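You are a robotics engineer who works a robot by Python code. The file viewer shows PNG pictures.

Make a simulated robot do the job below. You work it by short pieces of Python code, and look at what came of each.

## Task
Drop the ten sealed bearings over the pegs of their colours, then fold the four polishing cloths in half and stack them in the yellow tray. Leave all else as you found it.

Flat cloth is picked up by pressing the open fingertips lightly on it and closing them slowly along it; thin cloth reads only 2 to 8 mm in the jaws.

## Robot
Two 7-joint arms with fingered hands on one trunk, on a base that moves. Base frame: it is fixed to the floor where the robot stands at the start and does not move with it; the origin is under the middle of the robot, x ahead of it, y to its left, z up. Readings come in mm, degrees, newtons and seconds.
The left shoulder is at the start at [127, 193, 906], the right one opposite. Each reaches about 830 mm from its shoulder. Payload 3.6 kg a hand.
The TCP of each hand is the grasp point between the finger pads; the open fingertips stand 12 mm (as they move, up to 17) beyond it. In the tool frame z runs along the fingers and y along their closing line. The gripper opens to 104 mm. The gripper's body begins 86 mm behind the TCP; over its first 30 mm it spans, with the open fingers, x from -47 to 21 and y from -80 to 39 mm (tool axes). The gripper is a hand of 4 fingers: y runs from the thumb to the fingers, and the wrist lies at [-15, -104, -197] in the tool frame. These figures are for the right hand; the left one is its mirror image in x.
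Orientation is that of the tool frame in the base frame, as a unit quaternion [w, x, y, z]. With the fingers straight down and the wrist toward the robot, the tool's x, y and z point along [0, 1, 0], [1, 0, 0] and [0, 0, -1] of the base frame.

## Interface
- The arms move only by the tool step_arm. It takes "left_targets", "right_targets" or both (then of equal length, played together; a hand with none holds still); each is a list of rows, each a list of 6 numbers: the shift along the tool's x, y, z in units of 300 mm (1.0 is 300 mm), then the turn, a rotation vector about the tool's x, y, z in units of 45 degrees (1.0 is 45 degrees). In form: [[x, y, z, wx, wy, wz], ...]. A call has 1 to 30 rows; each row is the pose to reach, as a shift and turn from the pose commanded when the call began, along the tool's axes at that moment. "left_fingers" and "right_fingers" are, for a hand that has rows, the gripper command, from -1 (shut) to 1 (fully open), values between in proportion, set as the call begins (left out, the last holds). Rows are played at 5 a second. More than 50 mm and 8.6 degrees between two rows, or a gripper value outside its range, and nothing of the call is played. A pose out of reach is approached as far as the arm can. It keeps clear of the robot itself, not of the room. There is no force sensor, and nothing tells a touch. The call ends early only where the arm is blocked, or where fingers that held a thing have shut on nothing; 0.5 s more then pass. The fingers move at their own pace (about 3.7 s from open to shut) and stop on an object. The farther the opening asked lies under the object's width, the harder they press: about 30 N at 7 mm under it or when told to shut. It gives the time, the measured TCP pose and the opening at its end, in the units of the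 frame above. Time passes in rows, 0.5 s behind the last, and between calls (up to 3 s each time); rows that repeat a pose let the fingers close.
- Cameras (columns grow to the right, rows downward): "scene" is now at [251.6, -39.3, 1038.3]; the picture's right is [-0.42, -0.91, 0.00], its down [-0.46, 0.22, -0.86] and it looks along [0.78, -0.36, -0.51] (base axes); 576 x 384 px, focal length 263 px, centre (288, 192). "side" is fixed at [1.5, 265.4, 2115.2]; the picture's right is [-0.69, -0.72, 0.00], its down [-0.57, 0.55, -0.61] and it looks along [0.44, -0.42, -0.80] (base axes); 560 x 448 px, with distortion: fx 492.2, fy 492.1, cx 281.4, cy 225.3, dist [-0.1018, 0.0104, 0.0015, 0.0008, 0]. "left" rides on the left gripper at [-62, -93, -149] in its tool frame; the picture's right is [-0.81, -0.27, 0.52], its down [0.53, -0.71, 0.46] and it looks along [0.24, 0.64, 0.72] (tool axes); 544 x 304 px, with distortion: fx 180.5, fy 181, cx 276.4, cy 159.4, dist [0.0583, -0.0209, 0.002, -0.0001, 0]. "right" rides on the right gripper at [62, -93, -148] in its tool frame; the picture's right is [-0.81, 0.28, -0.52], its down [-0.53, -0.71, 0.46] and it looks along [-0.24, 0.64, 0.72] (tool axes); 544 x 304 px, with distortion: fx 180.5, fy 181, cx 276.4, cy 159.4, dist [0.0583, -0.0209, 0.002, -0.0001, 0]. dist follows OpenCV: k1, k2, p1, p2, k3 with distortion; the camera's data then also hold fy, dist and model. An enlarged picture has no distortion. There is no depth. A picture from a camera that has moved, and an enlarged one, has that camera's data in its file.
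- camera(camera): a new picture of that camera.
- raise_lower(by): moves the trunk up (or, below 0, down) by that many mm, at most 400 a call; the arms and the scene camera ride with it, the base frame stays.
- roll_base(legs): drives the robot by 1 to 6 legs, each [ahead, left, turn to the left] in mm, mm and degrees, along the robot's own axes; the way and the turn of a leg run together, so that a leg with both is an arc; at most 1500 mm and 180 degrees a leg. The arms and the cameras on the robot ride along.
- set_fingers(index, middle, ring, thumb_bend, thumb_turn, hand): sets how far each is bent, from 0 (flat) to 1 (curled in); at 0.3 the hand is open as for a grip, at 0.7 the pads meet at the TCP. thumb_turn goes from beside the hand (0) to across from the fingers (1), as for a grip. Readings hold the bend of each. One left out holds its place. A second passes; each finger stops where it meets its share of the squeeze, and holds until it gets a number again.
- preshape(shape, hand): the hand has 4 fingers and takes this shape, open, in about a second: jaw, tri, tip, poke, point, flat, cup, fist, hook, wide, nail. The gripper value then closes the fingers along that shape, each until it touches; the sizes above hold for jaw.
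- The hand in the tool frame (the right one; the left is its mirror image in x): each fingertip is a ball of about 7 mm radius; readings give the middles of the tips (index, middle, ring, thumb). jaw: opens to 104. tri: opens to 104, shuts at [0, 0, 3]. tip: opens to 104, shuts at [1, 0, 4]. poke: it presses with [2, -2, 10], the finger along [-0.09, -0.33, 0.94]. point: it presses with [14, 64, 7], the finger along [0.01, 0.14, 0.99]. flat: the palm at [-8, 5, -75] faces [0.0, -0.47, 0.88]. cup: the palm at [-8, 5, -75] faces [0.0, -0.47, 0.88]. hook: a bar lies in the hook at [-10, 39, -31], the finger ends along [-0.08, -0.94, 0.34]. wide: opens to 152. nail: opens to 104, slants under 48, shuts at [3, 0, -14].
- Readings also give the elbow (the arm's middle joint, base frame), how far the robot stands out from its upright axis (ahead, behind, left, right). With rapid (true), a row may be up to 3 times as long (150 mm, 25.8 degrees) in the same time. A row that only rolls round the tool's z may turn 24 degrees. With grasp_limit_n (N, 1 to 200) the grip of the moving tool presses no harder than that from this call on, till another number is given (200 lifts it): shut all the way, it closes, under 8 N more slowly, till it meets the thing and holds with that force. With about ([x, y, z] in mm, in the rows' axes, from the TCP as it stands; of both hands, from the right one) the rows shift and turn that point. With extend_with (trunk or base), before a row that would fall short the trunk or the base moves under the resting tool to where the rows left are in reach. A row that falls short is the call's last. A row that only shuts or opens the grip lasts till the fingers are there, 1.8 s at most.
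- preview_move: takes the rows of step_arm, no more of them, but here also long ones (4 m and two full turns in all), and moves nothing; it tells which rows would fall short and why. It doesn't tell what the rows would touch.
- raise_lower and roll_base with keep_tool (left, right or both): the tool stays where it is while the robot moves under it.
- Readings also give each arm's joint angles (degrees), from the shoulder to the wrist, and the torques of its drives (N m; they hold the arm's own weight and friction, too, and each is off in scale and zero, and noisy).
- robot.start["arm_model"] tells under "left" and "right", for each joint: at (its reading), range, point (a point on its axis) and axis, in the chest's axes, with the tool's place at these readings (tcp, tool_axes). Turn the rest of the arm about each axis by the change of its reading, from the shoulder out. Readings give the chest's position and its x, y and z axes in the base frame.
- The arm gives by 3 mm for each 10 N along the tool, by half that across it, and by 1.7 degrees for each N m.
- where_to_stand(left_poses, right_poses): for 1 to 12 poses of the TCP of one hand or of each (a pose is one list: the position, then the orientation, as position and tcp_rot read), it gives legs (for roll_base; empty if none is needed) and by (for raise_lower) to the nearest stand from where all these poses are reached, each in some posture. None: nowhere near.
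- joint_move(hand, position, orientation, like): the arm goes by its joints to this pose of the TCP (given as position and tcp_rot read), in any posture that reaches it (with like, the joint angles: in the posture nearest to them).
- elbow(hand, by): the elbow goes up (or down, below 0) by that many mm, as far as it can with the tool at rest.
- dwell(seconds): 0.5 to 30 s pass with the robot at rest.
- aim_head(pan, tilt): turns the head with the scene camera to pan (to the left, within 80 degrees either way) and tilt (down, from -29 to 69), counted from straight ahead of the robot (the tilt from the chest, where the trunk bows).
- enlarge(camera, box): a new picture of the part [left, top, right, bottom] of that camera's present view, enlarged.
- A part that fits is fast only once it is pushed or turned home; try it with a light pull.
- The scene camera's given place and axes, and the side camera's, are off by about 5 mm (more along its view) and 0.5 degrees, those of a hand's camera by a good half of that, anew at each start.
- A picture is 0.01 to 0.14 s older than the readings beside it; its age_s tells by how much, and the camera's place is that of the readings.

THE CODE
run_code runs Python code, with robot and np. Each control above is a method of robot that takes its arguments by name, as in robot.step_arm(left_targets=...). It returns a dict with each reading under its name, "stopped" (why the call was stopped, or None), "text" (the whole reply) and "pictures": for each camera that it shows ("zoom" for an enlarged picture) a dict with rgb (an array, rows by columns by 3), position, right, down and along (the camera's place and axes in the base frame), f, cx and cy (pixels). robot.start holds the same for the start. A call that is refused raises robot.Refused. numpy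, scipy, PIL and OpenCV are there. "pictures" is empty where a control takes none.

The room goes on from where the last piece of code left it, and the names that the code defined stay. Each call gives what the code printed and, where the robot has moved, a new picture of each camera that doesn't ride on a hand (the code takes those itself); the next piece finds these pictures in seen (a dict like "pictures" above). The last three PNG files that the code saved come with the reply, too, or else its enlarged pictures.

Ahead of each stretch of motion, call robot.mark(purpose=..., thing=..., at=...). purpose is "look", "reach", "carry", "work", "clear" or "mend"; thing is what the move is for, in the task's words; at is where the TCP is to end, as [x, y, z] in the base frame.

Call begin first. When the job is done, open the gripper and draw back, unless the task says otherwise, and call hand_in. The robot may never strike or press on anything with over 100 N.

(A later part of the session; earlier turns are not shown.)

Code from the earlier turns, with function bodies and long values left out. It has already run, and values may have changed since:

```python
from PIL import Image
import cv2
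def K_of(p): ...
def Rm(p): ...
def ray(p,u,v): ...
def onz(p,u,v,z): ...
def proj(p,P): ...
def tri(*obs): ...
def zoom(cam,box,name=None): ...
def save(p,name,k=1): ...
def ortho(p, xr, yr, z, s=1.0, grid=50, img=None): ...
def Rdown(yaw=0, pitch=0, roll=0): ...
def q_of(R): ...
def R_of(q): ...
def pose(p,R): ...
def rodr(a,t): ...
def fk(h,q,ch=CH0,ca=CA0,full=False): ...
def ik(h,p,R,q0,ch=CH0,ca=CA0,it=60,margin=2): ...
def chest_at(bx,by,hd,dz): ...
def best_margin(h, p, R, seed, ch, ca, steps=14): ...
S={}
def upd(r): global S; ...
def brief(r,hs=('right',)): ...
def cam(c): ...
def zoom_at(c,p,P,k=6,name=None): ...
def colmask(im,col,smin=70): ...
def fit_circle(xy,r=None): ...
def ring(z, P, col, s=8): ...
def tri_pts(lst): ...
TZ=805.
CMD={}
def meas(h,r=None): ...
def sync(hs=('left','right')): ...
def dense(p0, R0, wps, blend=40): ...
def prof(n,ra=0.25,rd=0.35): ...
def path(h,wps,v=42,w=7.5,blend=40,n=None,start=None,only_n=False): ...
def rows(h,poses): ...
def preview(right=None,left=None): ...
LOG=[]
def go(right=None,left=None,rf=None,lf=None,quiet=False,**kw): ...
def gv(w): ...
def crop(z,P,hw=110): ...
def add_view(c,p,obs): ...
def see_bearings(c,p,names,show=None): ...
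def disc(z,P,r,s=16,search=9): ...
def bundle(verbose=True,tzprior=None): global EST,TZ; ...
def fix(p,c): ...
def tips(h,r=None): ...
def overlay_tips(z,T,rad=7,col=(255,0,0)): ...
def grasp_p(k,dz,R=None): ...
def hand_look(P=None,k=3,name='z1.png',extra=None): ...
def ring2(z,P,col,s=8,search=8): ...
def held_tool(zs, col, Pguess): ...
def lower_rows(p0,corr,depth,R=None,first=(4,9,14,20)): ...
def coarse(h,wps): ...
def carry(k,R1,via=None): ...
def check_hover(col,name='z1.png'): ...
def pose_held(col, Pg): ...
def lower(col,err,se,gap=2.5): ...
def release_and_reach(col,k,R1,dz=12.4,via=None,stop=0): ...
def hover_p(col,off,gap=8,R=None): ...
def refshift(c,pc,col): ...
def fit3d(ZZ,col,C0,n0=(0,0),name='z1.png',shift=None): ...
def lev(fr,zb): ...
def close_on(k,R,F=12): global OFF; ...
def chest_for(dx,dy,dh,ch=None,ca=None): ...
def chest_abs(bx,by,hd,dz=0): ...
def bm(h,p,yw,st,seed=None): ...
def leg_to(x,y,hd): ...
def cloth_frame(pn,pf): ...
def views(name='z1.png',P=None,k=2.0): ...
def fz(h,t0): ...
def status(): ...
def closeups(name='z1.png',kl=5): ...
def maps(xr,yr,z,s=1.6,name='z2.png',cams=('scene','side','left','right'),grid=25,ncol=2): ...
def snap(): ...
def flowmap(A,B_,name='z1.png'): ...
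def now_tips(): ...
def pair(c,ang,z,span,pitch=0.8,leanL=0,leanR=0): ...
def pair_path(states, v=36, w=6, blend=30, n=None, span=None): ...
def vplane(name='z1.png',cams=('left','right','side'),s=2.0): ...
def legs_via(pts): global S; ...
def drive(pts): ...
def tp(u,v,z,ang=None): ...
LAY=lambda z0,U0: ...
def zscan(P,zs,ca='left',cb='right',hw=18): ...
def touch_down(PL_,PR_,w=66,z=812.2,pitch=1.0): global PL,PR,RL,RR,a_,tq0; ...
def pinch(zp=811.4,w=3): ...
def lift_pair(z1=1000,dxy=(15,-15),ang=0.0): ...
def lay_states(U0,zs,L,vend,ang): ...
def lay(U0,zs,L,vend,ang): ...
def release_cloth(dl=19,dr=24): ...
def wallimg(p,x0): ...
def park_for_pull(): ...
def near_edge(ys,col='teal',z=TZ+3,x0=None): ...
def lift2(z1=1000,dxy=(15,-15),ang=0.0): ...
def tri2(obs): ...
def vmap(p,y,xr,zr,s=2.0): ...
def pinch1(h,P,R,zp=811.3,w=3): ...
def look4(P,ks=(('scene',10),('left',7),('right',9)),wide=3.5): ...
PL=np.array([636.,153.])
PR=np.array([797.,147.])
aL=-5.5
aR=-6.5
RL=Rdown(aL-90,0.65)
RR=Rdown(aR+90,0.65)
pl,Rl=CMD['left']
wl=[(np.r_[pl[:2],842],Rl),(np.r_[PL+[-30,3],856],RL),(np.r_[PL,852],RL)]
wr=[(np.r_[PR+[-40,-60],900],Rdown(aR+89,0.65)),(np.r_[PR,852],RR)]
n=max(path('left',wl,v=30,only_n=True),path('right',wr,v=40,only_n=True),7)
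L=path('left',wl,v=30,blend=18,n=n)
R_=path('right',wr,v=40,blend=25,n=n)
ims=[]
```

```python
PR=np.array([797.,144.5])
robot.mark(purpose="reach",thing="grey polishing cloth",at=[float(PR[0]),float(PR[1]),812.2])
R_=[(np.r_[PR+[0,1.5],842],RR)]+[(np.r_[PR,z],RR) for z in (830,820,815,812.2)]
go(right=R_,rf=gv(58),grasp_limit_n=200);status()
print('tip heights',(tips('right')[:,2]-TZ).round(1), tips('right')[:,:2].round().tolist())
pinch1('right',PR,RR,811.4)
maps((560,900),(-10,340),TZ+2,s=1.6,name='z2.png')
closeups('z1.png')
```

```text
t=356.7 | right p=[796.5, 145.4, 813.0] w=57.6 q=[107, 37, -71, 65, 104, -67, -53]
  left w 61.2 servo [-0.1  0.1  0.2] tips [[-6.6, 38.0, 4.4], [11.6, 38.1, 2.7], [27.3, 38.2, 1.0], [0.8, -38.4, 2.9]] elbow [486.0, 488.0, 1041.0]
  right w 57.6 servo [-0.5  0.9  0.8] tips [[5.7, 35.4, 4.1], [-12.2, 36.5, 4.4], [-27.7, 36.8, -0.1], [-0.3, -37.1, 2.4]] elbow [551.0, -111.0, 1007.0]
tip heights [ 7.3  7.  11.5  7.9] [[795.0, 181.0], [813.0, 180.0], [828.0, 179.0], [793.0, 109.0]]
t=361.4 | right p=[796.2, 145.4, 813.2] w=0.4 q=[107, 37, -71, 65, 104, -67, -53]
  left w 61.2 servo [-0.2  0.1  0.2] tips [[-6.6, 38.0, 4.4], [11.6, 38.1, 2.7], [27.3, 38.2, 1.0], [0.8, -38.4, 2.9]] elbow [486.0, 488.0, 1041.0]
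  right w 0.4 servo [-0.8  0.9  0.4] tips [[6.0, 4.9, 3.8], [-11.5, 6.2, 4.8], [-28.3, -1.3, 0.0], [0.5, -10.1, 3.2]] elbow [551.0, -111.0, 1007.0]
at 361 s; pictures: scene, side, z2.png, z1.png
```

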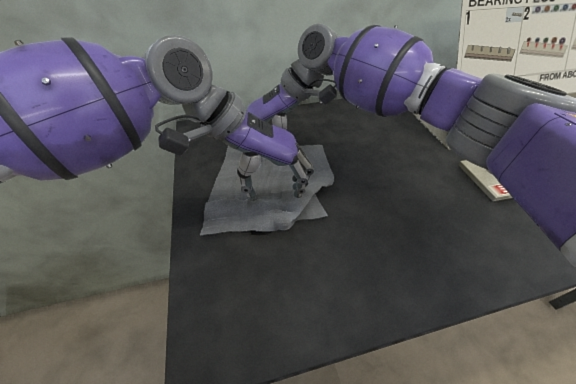

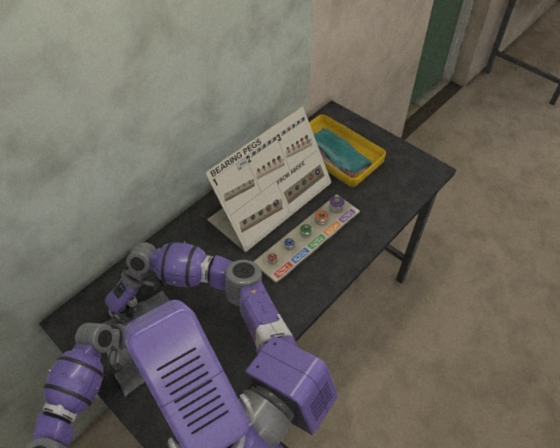

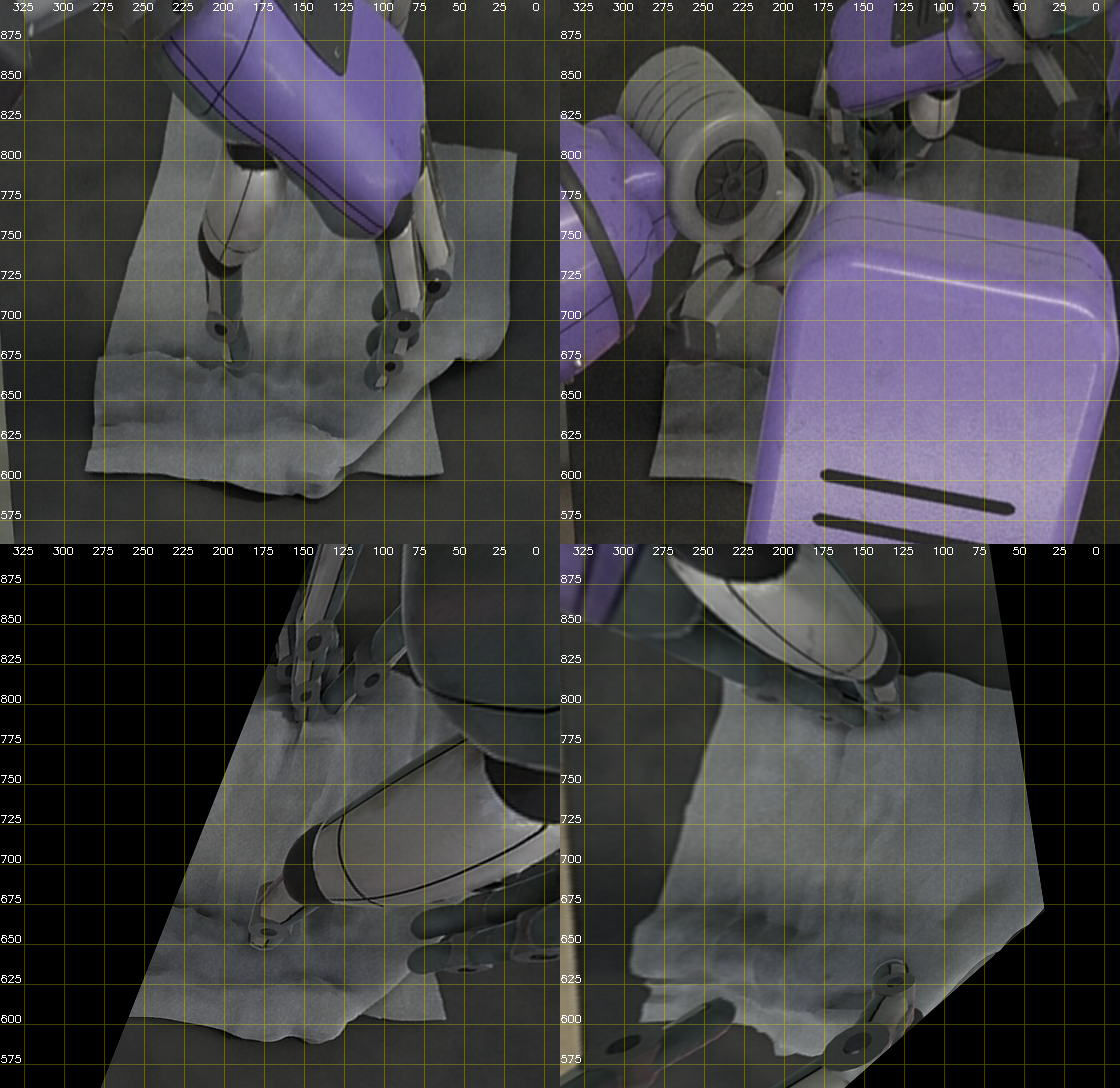

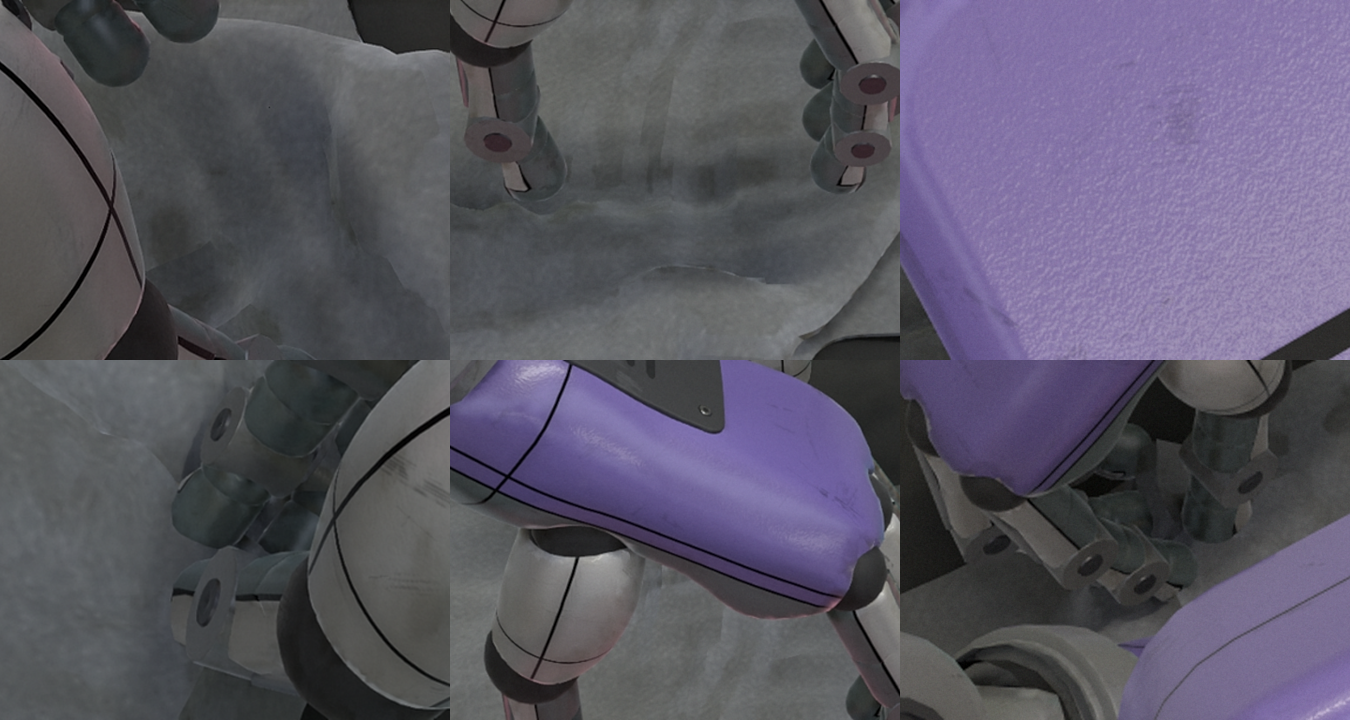

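```python
ims=[]
for c,k,P in (('right',4,[790,146,806]),('left',6,[790,146,806]),('side',14,[800,150,806]),('right',1.6,[740,160,806])):
    z=zoom_at(c,fix(cam(c),c),P,k);im=z['rgb'];h_=int(760*im.shape[0]/im.shape[1]);im=cv2.resize(im,(760,h_),interpolation=cv2.INTER_CUBIC);ims.append(np.clip(im[(h_-424)//2:][:424].astype(float)*1.9,0,255).astype(np.uint8))
Image.fromarray(np.vstack([np.hstack(ims[:2]),np.hstack(ims[2:])])).save('z1.png')
for l in LOG[-12:]: print(l['time_s'],l['left_position'],l['right_position'],l['left_width'],l['right_width'],np.round(l['right_joint torques'],1).tolist())
```

```text
322.2 [741.2, -818.4, 912.6] [934.4, -818.0, 912.6] 15.6 14.8 [16.5, 0.2, 6.5, 0.6, 0.5, 0.4, 0.0]
324.6 [701.1, -781.2, 930.1] [775.6, -1045.9, 949.6] 15.6 14.8 [5.8, 2.0, 6.8, -0.7, 0.6, 0.3, 0.0]
336.0 [729.1, 166.2, 812.4] [612.4, -109.5, 949.7] 66.6 14.8 [6.1, 2.7, 6.9, -0.7, 0.6, 0.4, -0.0]
341.3 [728.9, 166.0, 813.2] [612.2, -109.5, 949.8] 0.0 14.8 [6.1, 2.5, 6.8, -0.6, 0.6, 0.4, 0.0]
344.1 [659.0, 161.4, 812.7] [612.4, -109.4, 949.7] 0.0 14.8 [6.3, 2.6, 7.0, -0.5, 0.6, 0.4, 0.0]
345.0 [660.4, 161.3, 821.6] [612.4, -109.5, 949.8] 0.0 14.8 [6.2, 2.5, 6.9, -0.5, 0.6, 0.4, 0.0]
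346.6 [699.6, 171.2, 827.7] [612.4, -109.5, 949.8] 45.8 14.8 [6.1, 2.5, 6.9, -0.5, 0.6, 0.4, 0.0]
347.8 [700.3, 171.0, 812.1] [612.3, -109.4, 949.9] 46.0 14.8 [6.2, 2.5, 6.8, -0.6, 0.6, 0.4, 0.0]
352.5 [544.6, 165.9, 811.7] [612.4, -109.5, 949.7] 80.2 14.8 [6.3, 2.7, 7.0, -0.6, 0.6, 0.4, 0.0]
355.4 [635.9, 153.0, 852.1] [796.1, 148.1, 851.7] 61.2 67.0 [17.3, 0.8, 6.4, 1.3, 0.4, 0.5, 0.1]
356.7 [635.9, 153.1, 852.2] [796.5, 145.4, 813.0] 61.2 57.6 [16.6, 2.0, 6.1, 1.8, 0.4, 0.5, 0.0]
361.4 [635.8, 153.1, 852.2] [796.2, 145.4, 813.2] 61.2 0.4 [16.9, 1.5, 6.0, 1.4, 0.4, 0.3, -0.0]
at 361 s; pictures: z1.png
```

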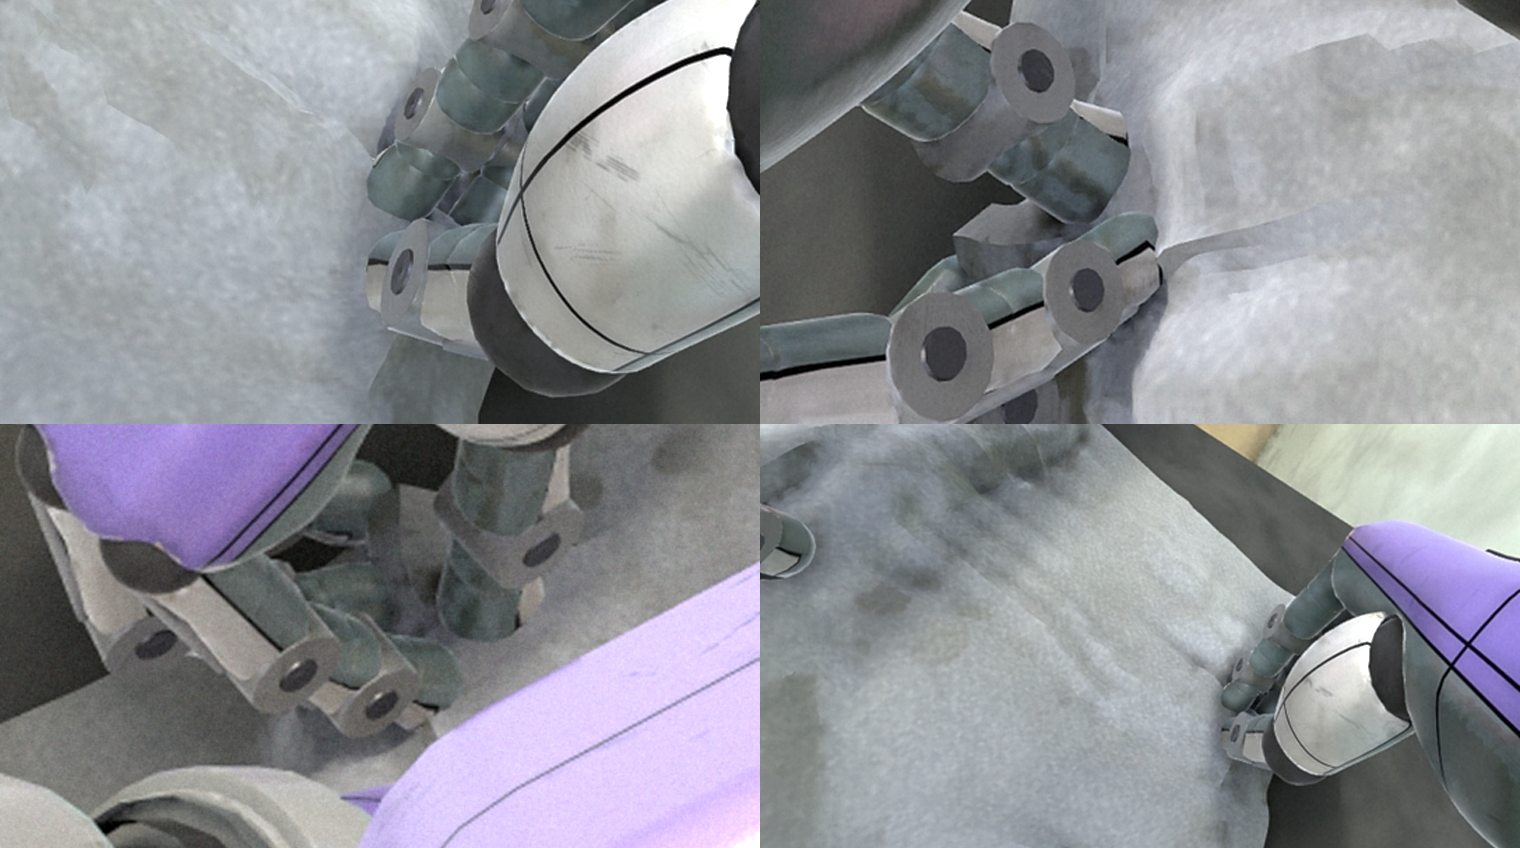

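```python
d=np.array([np.cos(np.radians(-7)),np.sin(np.radians(-7))])
ss=[0,1,3,7,12,18,25,32,39,46,52,57,60,61]
R_=[(np.r_[PR+d*s,810.9],RR) for s in ss]
r=preview(right=R_)
print(bm('right',np.r_[PR+d*61,811],aR+90,(147.4,174,11.2)))
print(S['stands out'],S['trunk travel left (down, up)'])
```

```text
every row is in reach
right fingertips at the last pose, as now bent (base frame): [[852.0, 143.0, 807.0], [869.0, 142.0, 807.0], [885.0, 134.0, 811.0], [856.0, 128.0, 808.0]]
(24, [110, 19, -54, 27, 91, -79, -72], [575, -17, 1016])
[680.0, 280.0, 300.0, 430.0] [-304.0, 232.0]
at 361 s; pictures: scene, side
```

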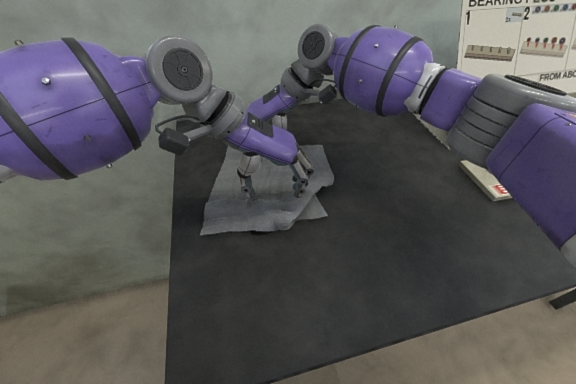

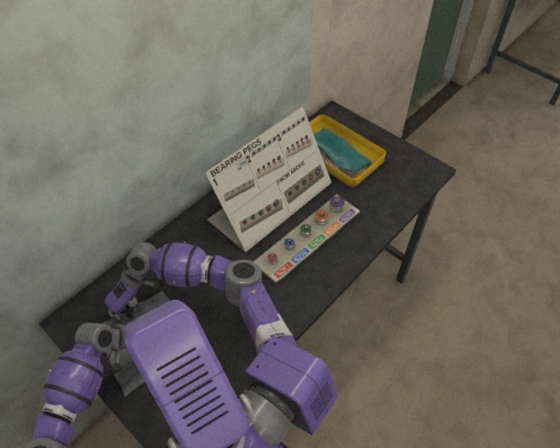

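```python
ss=[0,1,3,6,10,15,21,27,33,39,44,48,50]
R_=[(np.r_[PR+d*s,810.7],RR) for s in ss]
robot.mark(purpose="mend",thing="grey polishing cloth (pull the rucks out)",at=[float(x) for x in R_[-1][0]])
go(right=R_);status()
def look_grey(xr=(560,900),P=None):
    maps(xr,(-10,340),TZ+2,s=1.6,name='z2.png')
    ims=[];Pr=meas('right')[0]-[5,0,6];Pl=np.r_[meas('left')[0][:2],806] if P is None else P
    for c,k,PP in (('right',3,Pr),('left',5,Pr),('scene',3.5,Pl),('left',2.5,Pl)):
        z=zoom_at(c,fix(cam(c),c),PP,k);im=z['rgb'];h_=int(760*im.shape[0]/im.shape[1]);im=cv2.resize(im,(760,h_),interpolation=cv2.INTER_CUBIC);ims.append(np.clip(im[(h_-424)//2:][:424].astype(float)*1.7,0,255).astype(np.uint8))
    Image.fromarray(np.vstack([np.hstack(ims[:2]),np.hstack(ims[2:])])).save('z1.png')
look_grey()
```

```text
t=364.4 | right p=[845.0, 139.9, 812.8] w=0.0 q=[112, 26, -71, 38, 107, -73, -67]
  left w 61.2 servo [-0.6  0.1  0.4] tips [[-6.6, 38.0, 4.4], [11.6, 38.1, 2.7], [27.3, 38.2, 1.0], [0.8, -38.4, 2.9]] elbow [486.0, 488.0, 1041.0]
  right w 0.0 servo [-1.6  1.5  2.1] tips [[6.0, 4.9, 3.8], [-10.9, 5.2, 3.5], [-28.3, -1.3, 0.0], [2.3, -9.5, 2.1]] elbow [572.0, -50.0, 1020.0]
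at 364 s; pictures: scene, side, z2.png, z1.png
```

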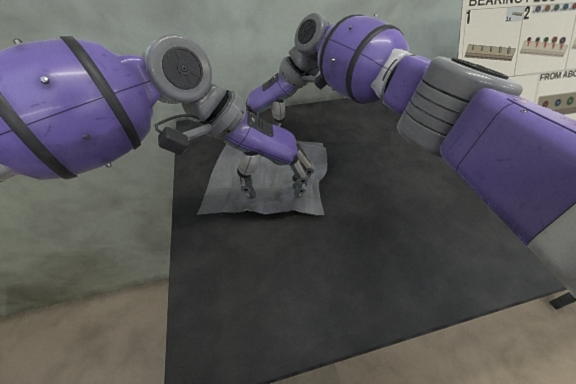

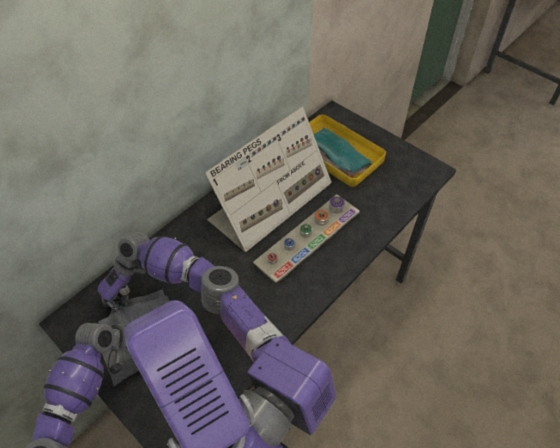

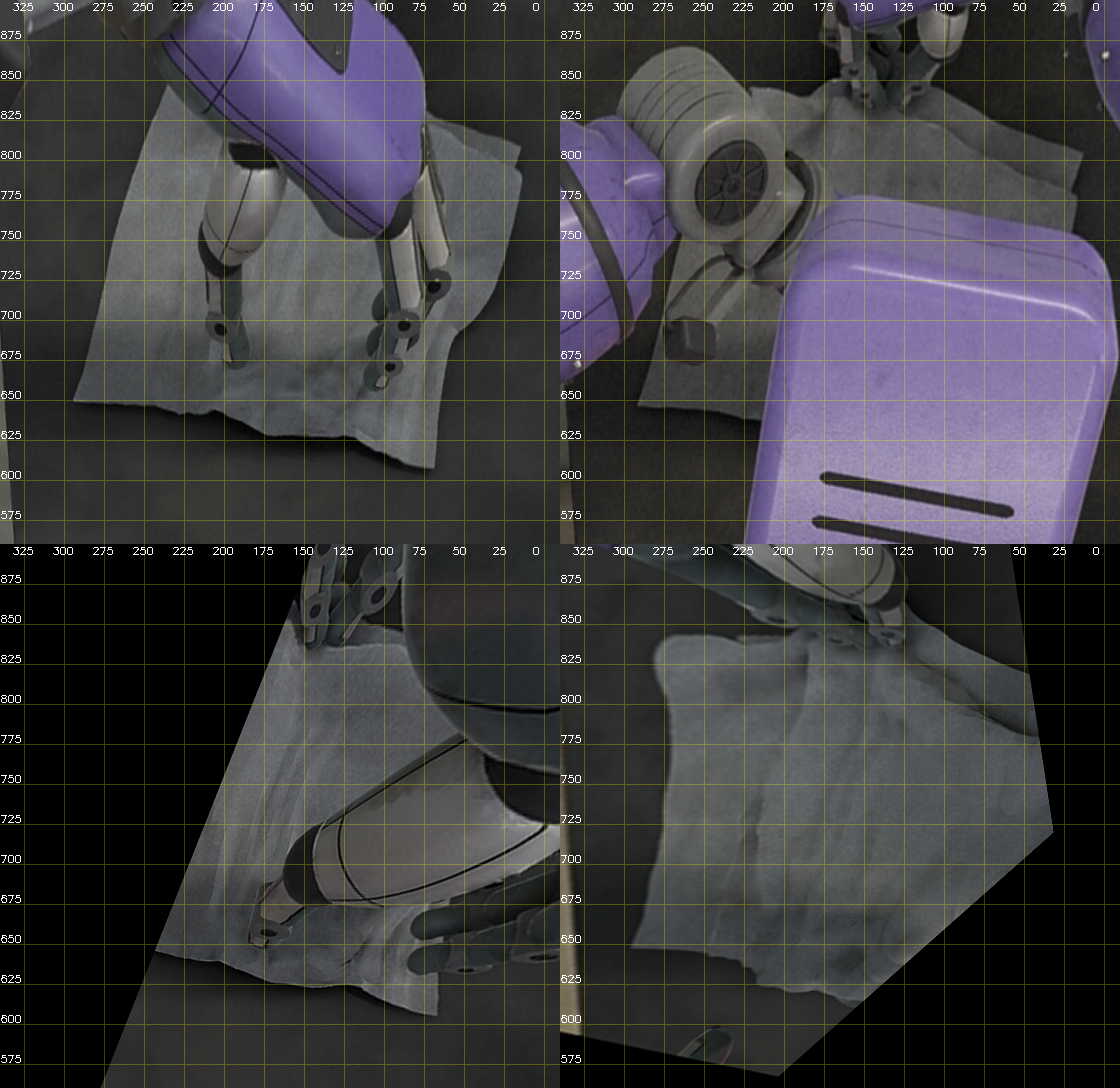

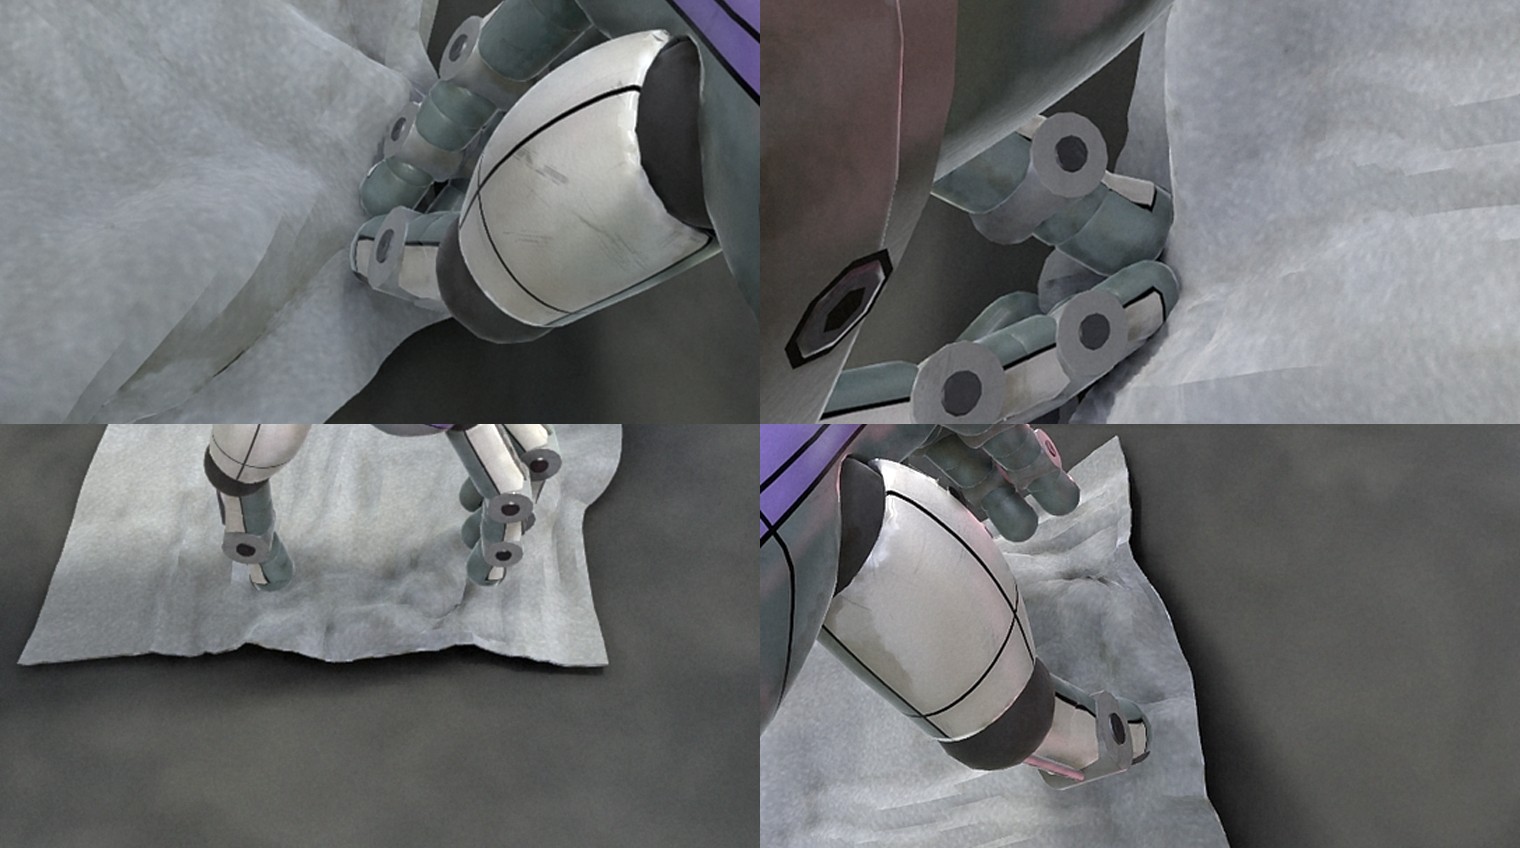

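```python
ps=fix(zoom_at('scene',fix(cam('scene'),'scene'),[635,180,806],3.6),'scene')
pl_=fix(zoom_at('left',fix(cam('left'),'left'),[630,160,806],1.6),'left')
pr_=fix(zoom_at('right',fix(cam('right'),'right'),[630,200,806],1.6),'right')
def edge_x(p,ys,z,thr):
    xs=np.arange(570,700,0.25);out=[]
    g=cv2.GaussianBlur(p['rgb'].astype(np.float32).mean(2),(0,0),0.8)
    for y in ys:
        uv=proj(p,np.c_[xs,np.full(len(xs),y),np.full(len(xs),z)]).astype(np.float32)
        v=cv2.remap(g,uv[None,:,0],uv[None,:,1],cv2.INTER_LINEAR)[0]
        m=v>thr
        out.append(xs[m.argmax()] if m.any() else np.nan)
    return np.array(out)
print(ps['position'],pl_['position'])
ys=np.arange(66,298,4.)
xs_=edge_x(ps,ys,804,75)
c=np.array(ps['position']);pts=[]
for x,y in zip(xs_,ys):
    if not np.isfinite(x): continue
    best=None
    for z in np.arange(800,835,0.5):
        P=c+(np.array([x,y,804])-c)*(z-c[2])/(804-c[2])
        e=edge_x(pl_,[P[1]],z,62)[0]-P[0]
        if np.isfinite(e) and (best is None or abs(e)<best[0]): best=(abs(e),P)
    pts.append(np.r_[best[1],best[0]] if best else np.r_[x,y,804,99])
pts=np.array(pts);print(pts.round(1))
Image.fromarray(np.vstack([np.clip(cv2.resize(p['rgb'],(1000,int(1000*p['rgb'].shape[0]/p['rgb'].shape[1])),interpolation=cv2.INTER_CUBIC)*1.6,0,255).astype(np.uint8) for p in (ps,pl_)])).save('z1.png')
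```

```text
[ 338.477  186.037 1181.503] [ 580.151  254.347 1002.698]
[[629.1  70.9 819.5   0.6]
 [605.3  71.1 807.5   0. ]
 [606.2  74.7 806.5   0. ]
 [606.9  78.9 807.    0.1]
 [607.3  82.8 807.    0.2]
 [608.7  86.7 806.5   0.1]
 [609.6  91.  808.    0.2]
 [610.8  95.2 809.    0.1]
 [611.2  99.7 811.5   0. ]
 [613.2 103.7 811.5   0.1]
 [616.5 106.8 808.    0. ]
 [617.8 111.  809.    0. ]
 [620.5 114.8 808.    0. ]
 [619.5 119.9 814.5   0. ]
 [623.3 123.1 810.5   0. ]
 [624.  127.  810.5   0. ]
 [624.  130.8 809.5   0. ]
 [623.5 134.8 809.5   0. ]
 [622.3 139.5 815.5   0.1]
 [624.6 143.1 813.5   0.1]
 [621.  147.5 818.5   0.2]
 [621.3 151.  814.    0.1]
 [623.5 154.6 810.5   0. ]
 [623.2 158.6 811.5   0. ]
 [624.2 162.4 810.5   0. ]
 [625.2 166.3 809.    0.1]
 [625.7 170.2 808.    0.2]
 [625.9 174.2 809.    0.1]
 [627.5 178.1 809.5   0. ]
 [628.8 182.1 810.    0.1]
 [629.7 186.  812.    0.2]
 [631.3 189.9 812.5   0. ]
 [632.2 193.8 813.5   0.2]
 [632.3 197.6 817.    0. ]
 [634.5 201.5 816.    0. ]
 [636.9 205.5 814.    0.1]
 [638.  209.6 810.5   0. ]
 [636.3 213.  818.    0. ]
 [636.7 216.9 817.5   0.1]
 [640.3 220.5 819.5   0.1]
 [673.1 225.3 810.5   6.4]
 [642.1 229.8 806.    0.1]
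 [643.9 233.9 805.    0.1]
 [644.9 237.9 805.    0.2]
 [645.2 241.6 806.5   0. ]
 [641.5 244.1 816.    1.2]
 [623.1 245.  833.5  13.9]
 [648.2 254.  804.   99. ]
 [650.  258.  804.   99. ]
 [650.8 262.  804.   99. ]
 [649.8 266.  804.   99. ]
 [649.8 270.  804.   99. ]
 [649.8 274.  804.   99. ]
 [650.2 278.  804.   99. ]
 [650.5 282.  804.   99. ]
 [650.2 286.  804.   99. ]
 [650.5 290.  804.   99. ]]
at 364 s; pictures: z1.png
```

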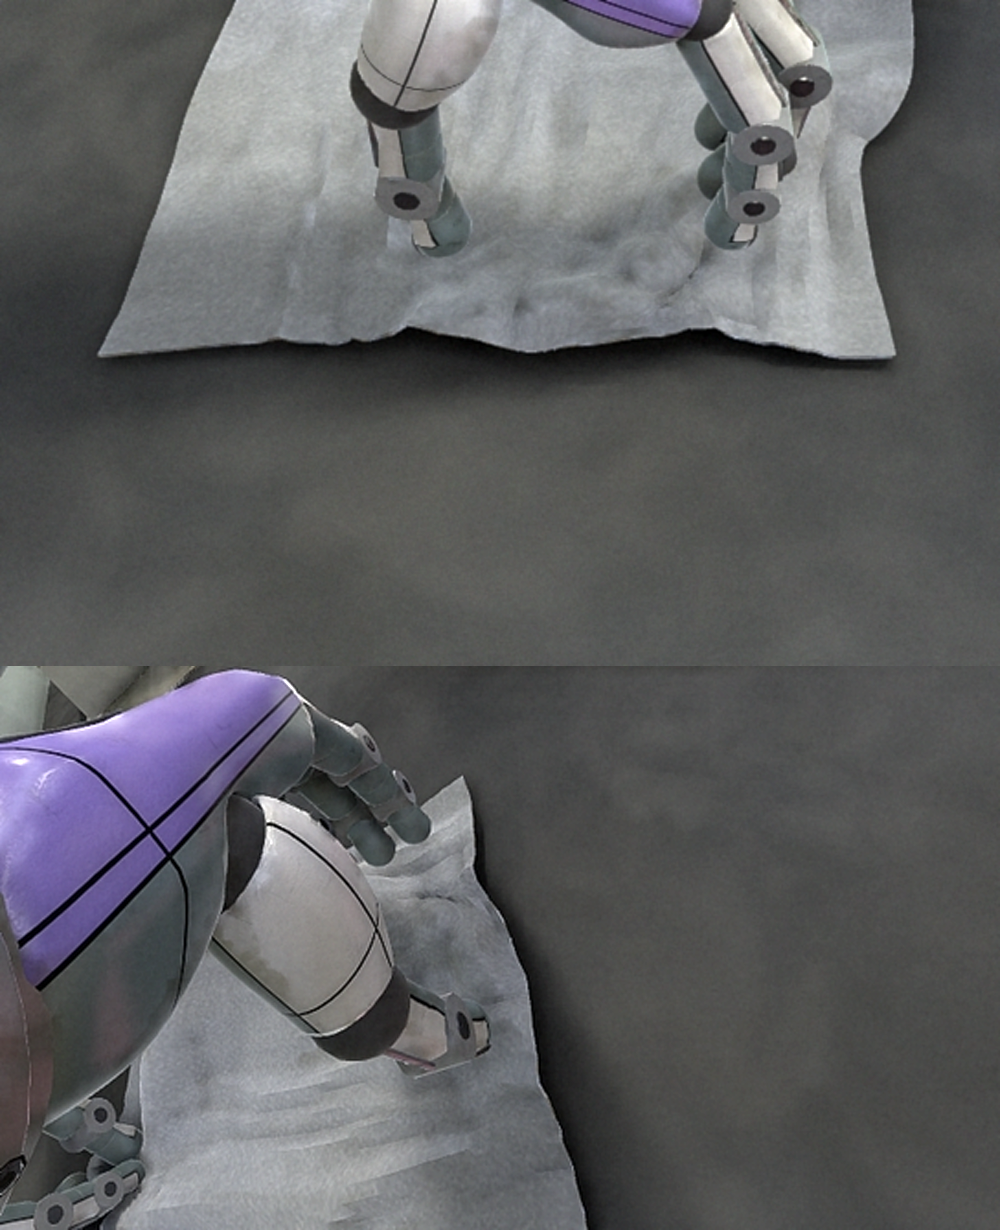

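```python
PL=np.array([651.,170.]);aL=-10;RL=Rdown(aL-90,1.1)
robot.mark(purpose="reach",thing="grey polishing cloth",at=[float(PL[0]),float(PL[1]),812.])
L=path('left',[(np.r_[PL,838],RL),(np.r_[PL,820],RL)],v=20,blend=15,n=5)+[(np.r_[PL,815],RL),(np.r_[PL,812],RL),(np.r_[PL,810.7],RL)]
go(left=L,lf=gv(42),grasp_limit_n=200);status()
print('tip heights',(tips('left')[:,2]-TZ).round(1), tips('left')[:,:2].round().tolist())
zs_=[810.6]*5+[811.2,811.8,812.3,812.3]
go(left=[(np.r_[PL,z],RL) for z in zs_],lf=gv(3),grasp_limit_n=200);status()
maps((560,900),(-10,340),TZ+2,s=1.6,name='z2.png')
look4(np.r_[PL+[-10,0],808],ks=(('scene',9),('left',6),('right',8)))
```

```text
t=366.5 | left p=[650.2, 169.8, 812.3] w=42.4 q=[112, 13, -85, 77, 109, -66, -55]
  left w 42.4 servo [-0.8 -0.2  1.6] tips [[-5.5, 28.5, 4.0], [10.4, 28.9, 3.9], [27.5, 28.9, -1.0], [0.3, -27.8, 3.1]] elbow [483.0, 482.0, 1014.0]
  right w 0.0 servo [-1.4  1.5  2.2] tips [[6.0, 4.9, 3.8], [-10.9, 5.2, 3.5], [-28.3, -1.3, 0.0], [2.3, -9.5, 2.1]] elbow [572.0, -50.0, 1020.0]
tip heights [ 6.7  6.8 11.7  6.5] [[640.0, 143.0], [655.0, 139.0], [672.0, 137.0], [655.0, 197.0]]
t=370.3 | left p=[650.2, 169.8, 814.3] w=0.0 q=[113, 13, -84, 77, 109, -66, -55]
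  left w 0.0 servo [-0.8 -0.2  2. ] tips [[-6.0, 2.5, 4.1], [11.4, 2.3, 3.8], [29.6, -0.5, 0.1], [0.1, -13.1, 3.1]] elbow [483.0, 483.0, 1014.0]
  right w 0.0 servo [-1.5  1.5  2.2] tips [[6.0, 4.9, 3.8], [-10.9, 5.2, 3.5], [-28.3, -1.3, 0.0], [2.3, -9.5, 2.1]] elbow [572.0, -50.0, 1020.0]
at 370 s; pictures: scene, side, z2.png, z1.png
```

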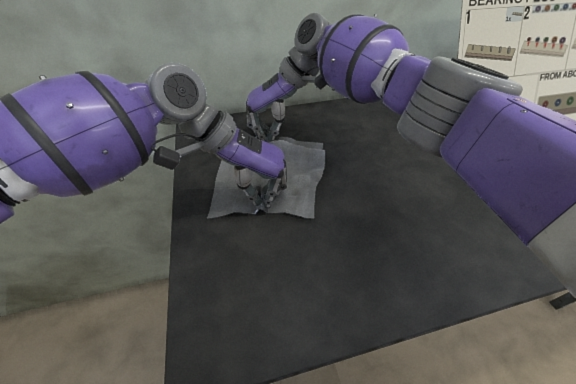

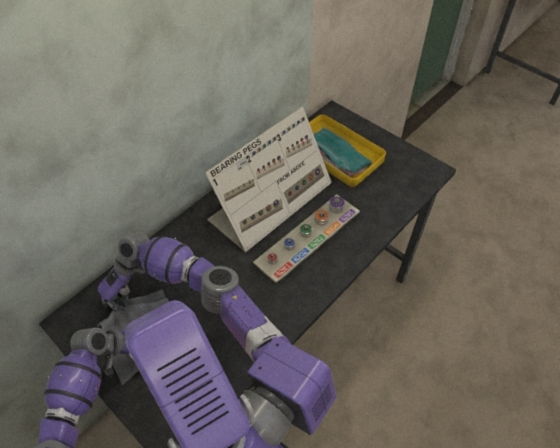

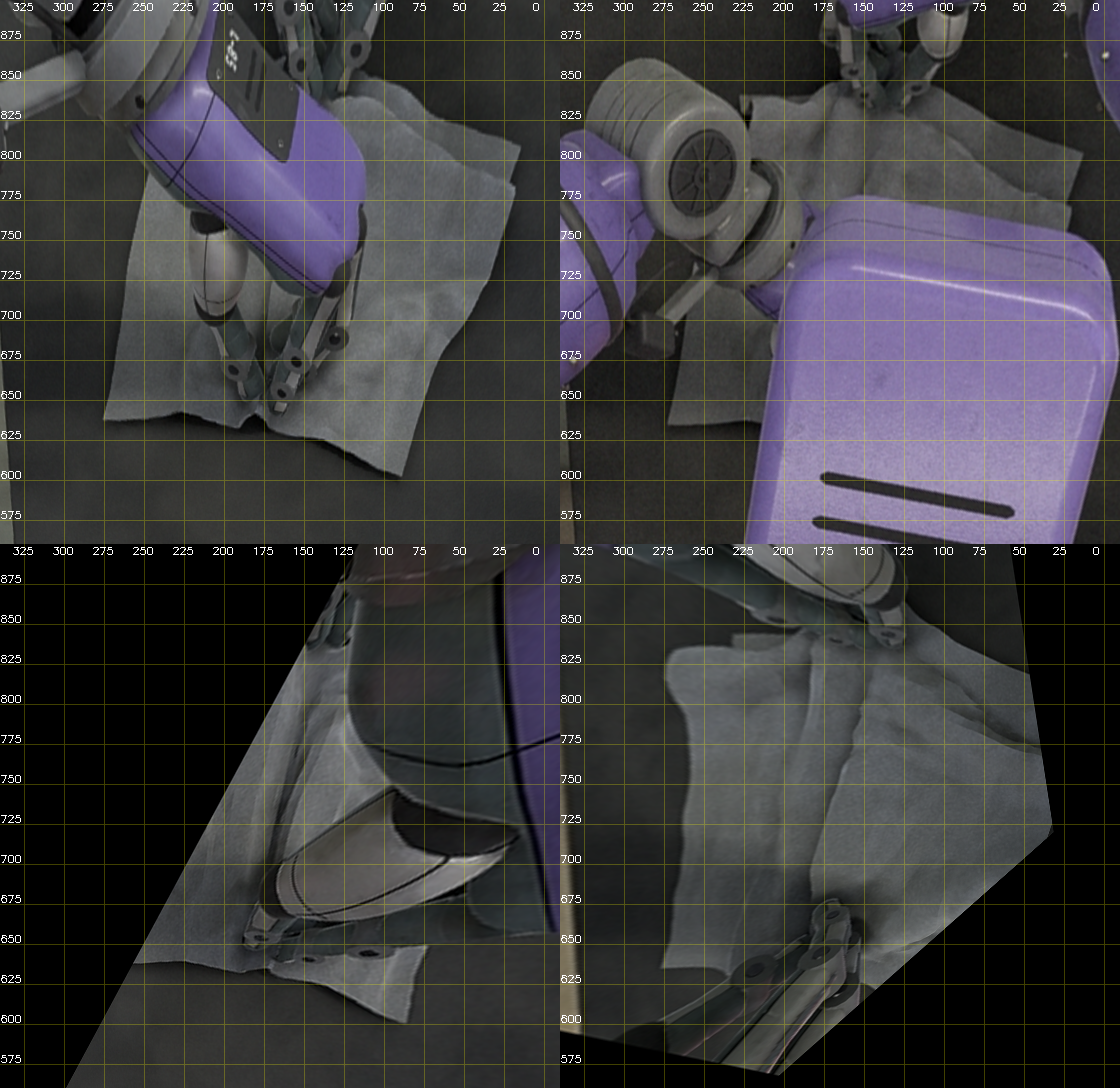

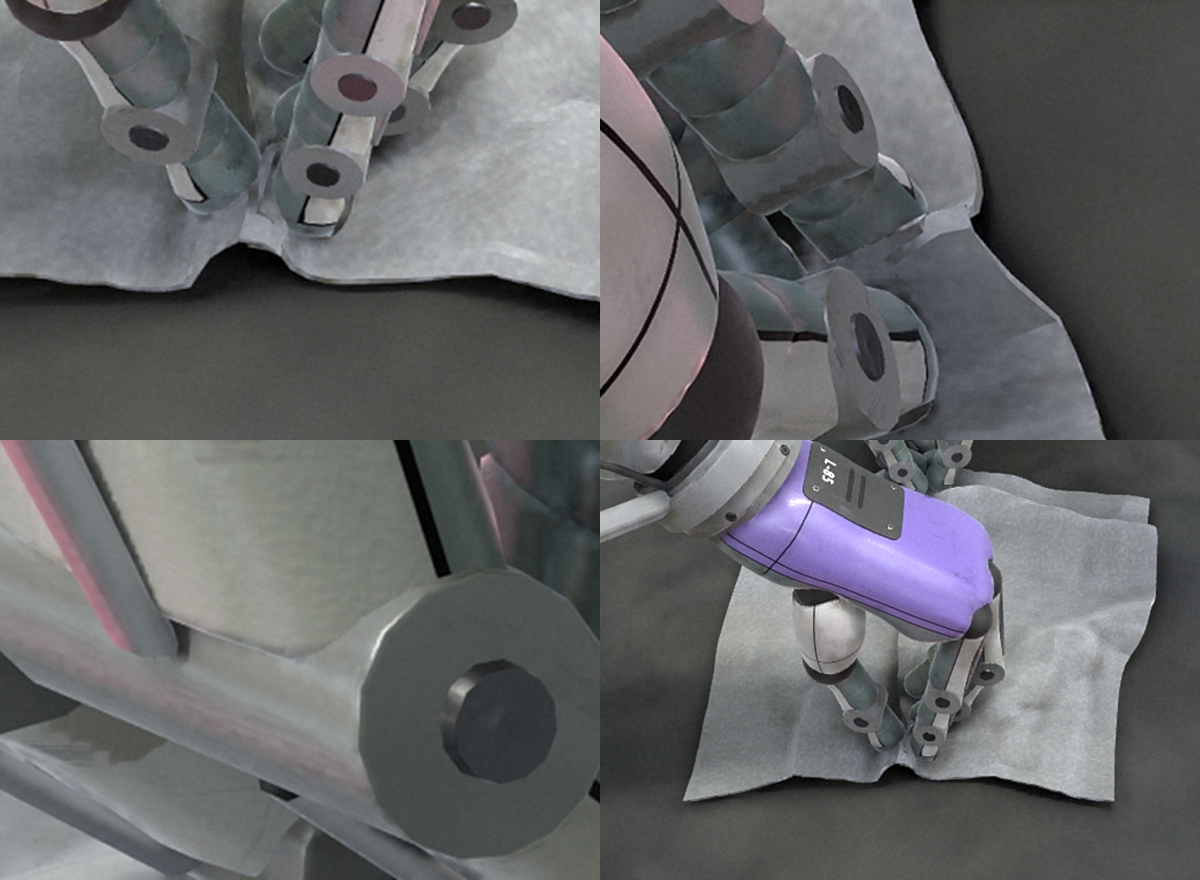

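```python
robot.mark(purpose="work",thing="grey polishing cloth (fold in half)",at=[float(PL[0]),float(PL[1]),829.])
go(left=[(np.r_[PL,z],RL) for z in (815,819,824,828,829)]);status()
maps((560,900),(-10,340),TZ+2,s=1.6,name='z2.png')
look4(np.r_[PL+[-10,0],816],ks=(('scene',7),('left',5),('right',2.5)))
```

```text
t=371.8 | left p=[650.9, 170.1, 829.5] w=0.0 q=[115, 13, -85, 77, 111, -66, -54]
  left w 0.0 servo [-0.1  0.1  0.5] tips [[-6.7, 2.9, 4.3], [11.7, 3.2, 4.5], [29.6, -0.5, 0.1], [0.1, -13.1, 3.1]] elbow [485.0, 483.0, 1026.0]
  right w 0.0 servo [-1.3  1.5  2.2] tips [[6.0, 4.9, 3.8], [-10.9, 5.2, 3.5], [-28.3, -1.3, 0.0], [2.3, -9.5, 2.1]] elbow [572.0, -49.0, 1021.0]
at 372 s; pictures: scene, side, z2.png, z1.png
```

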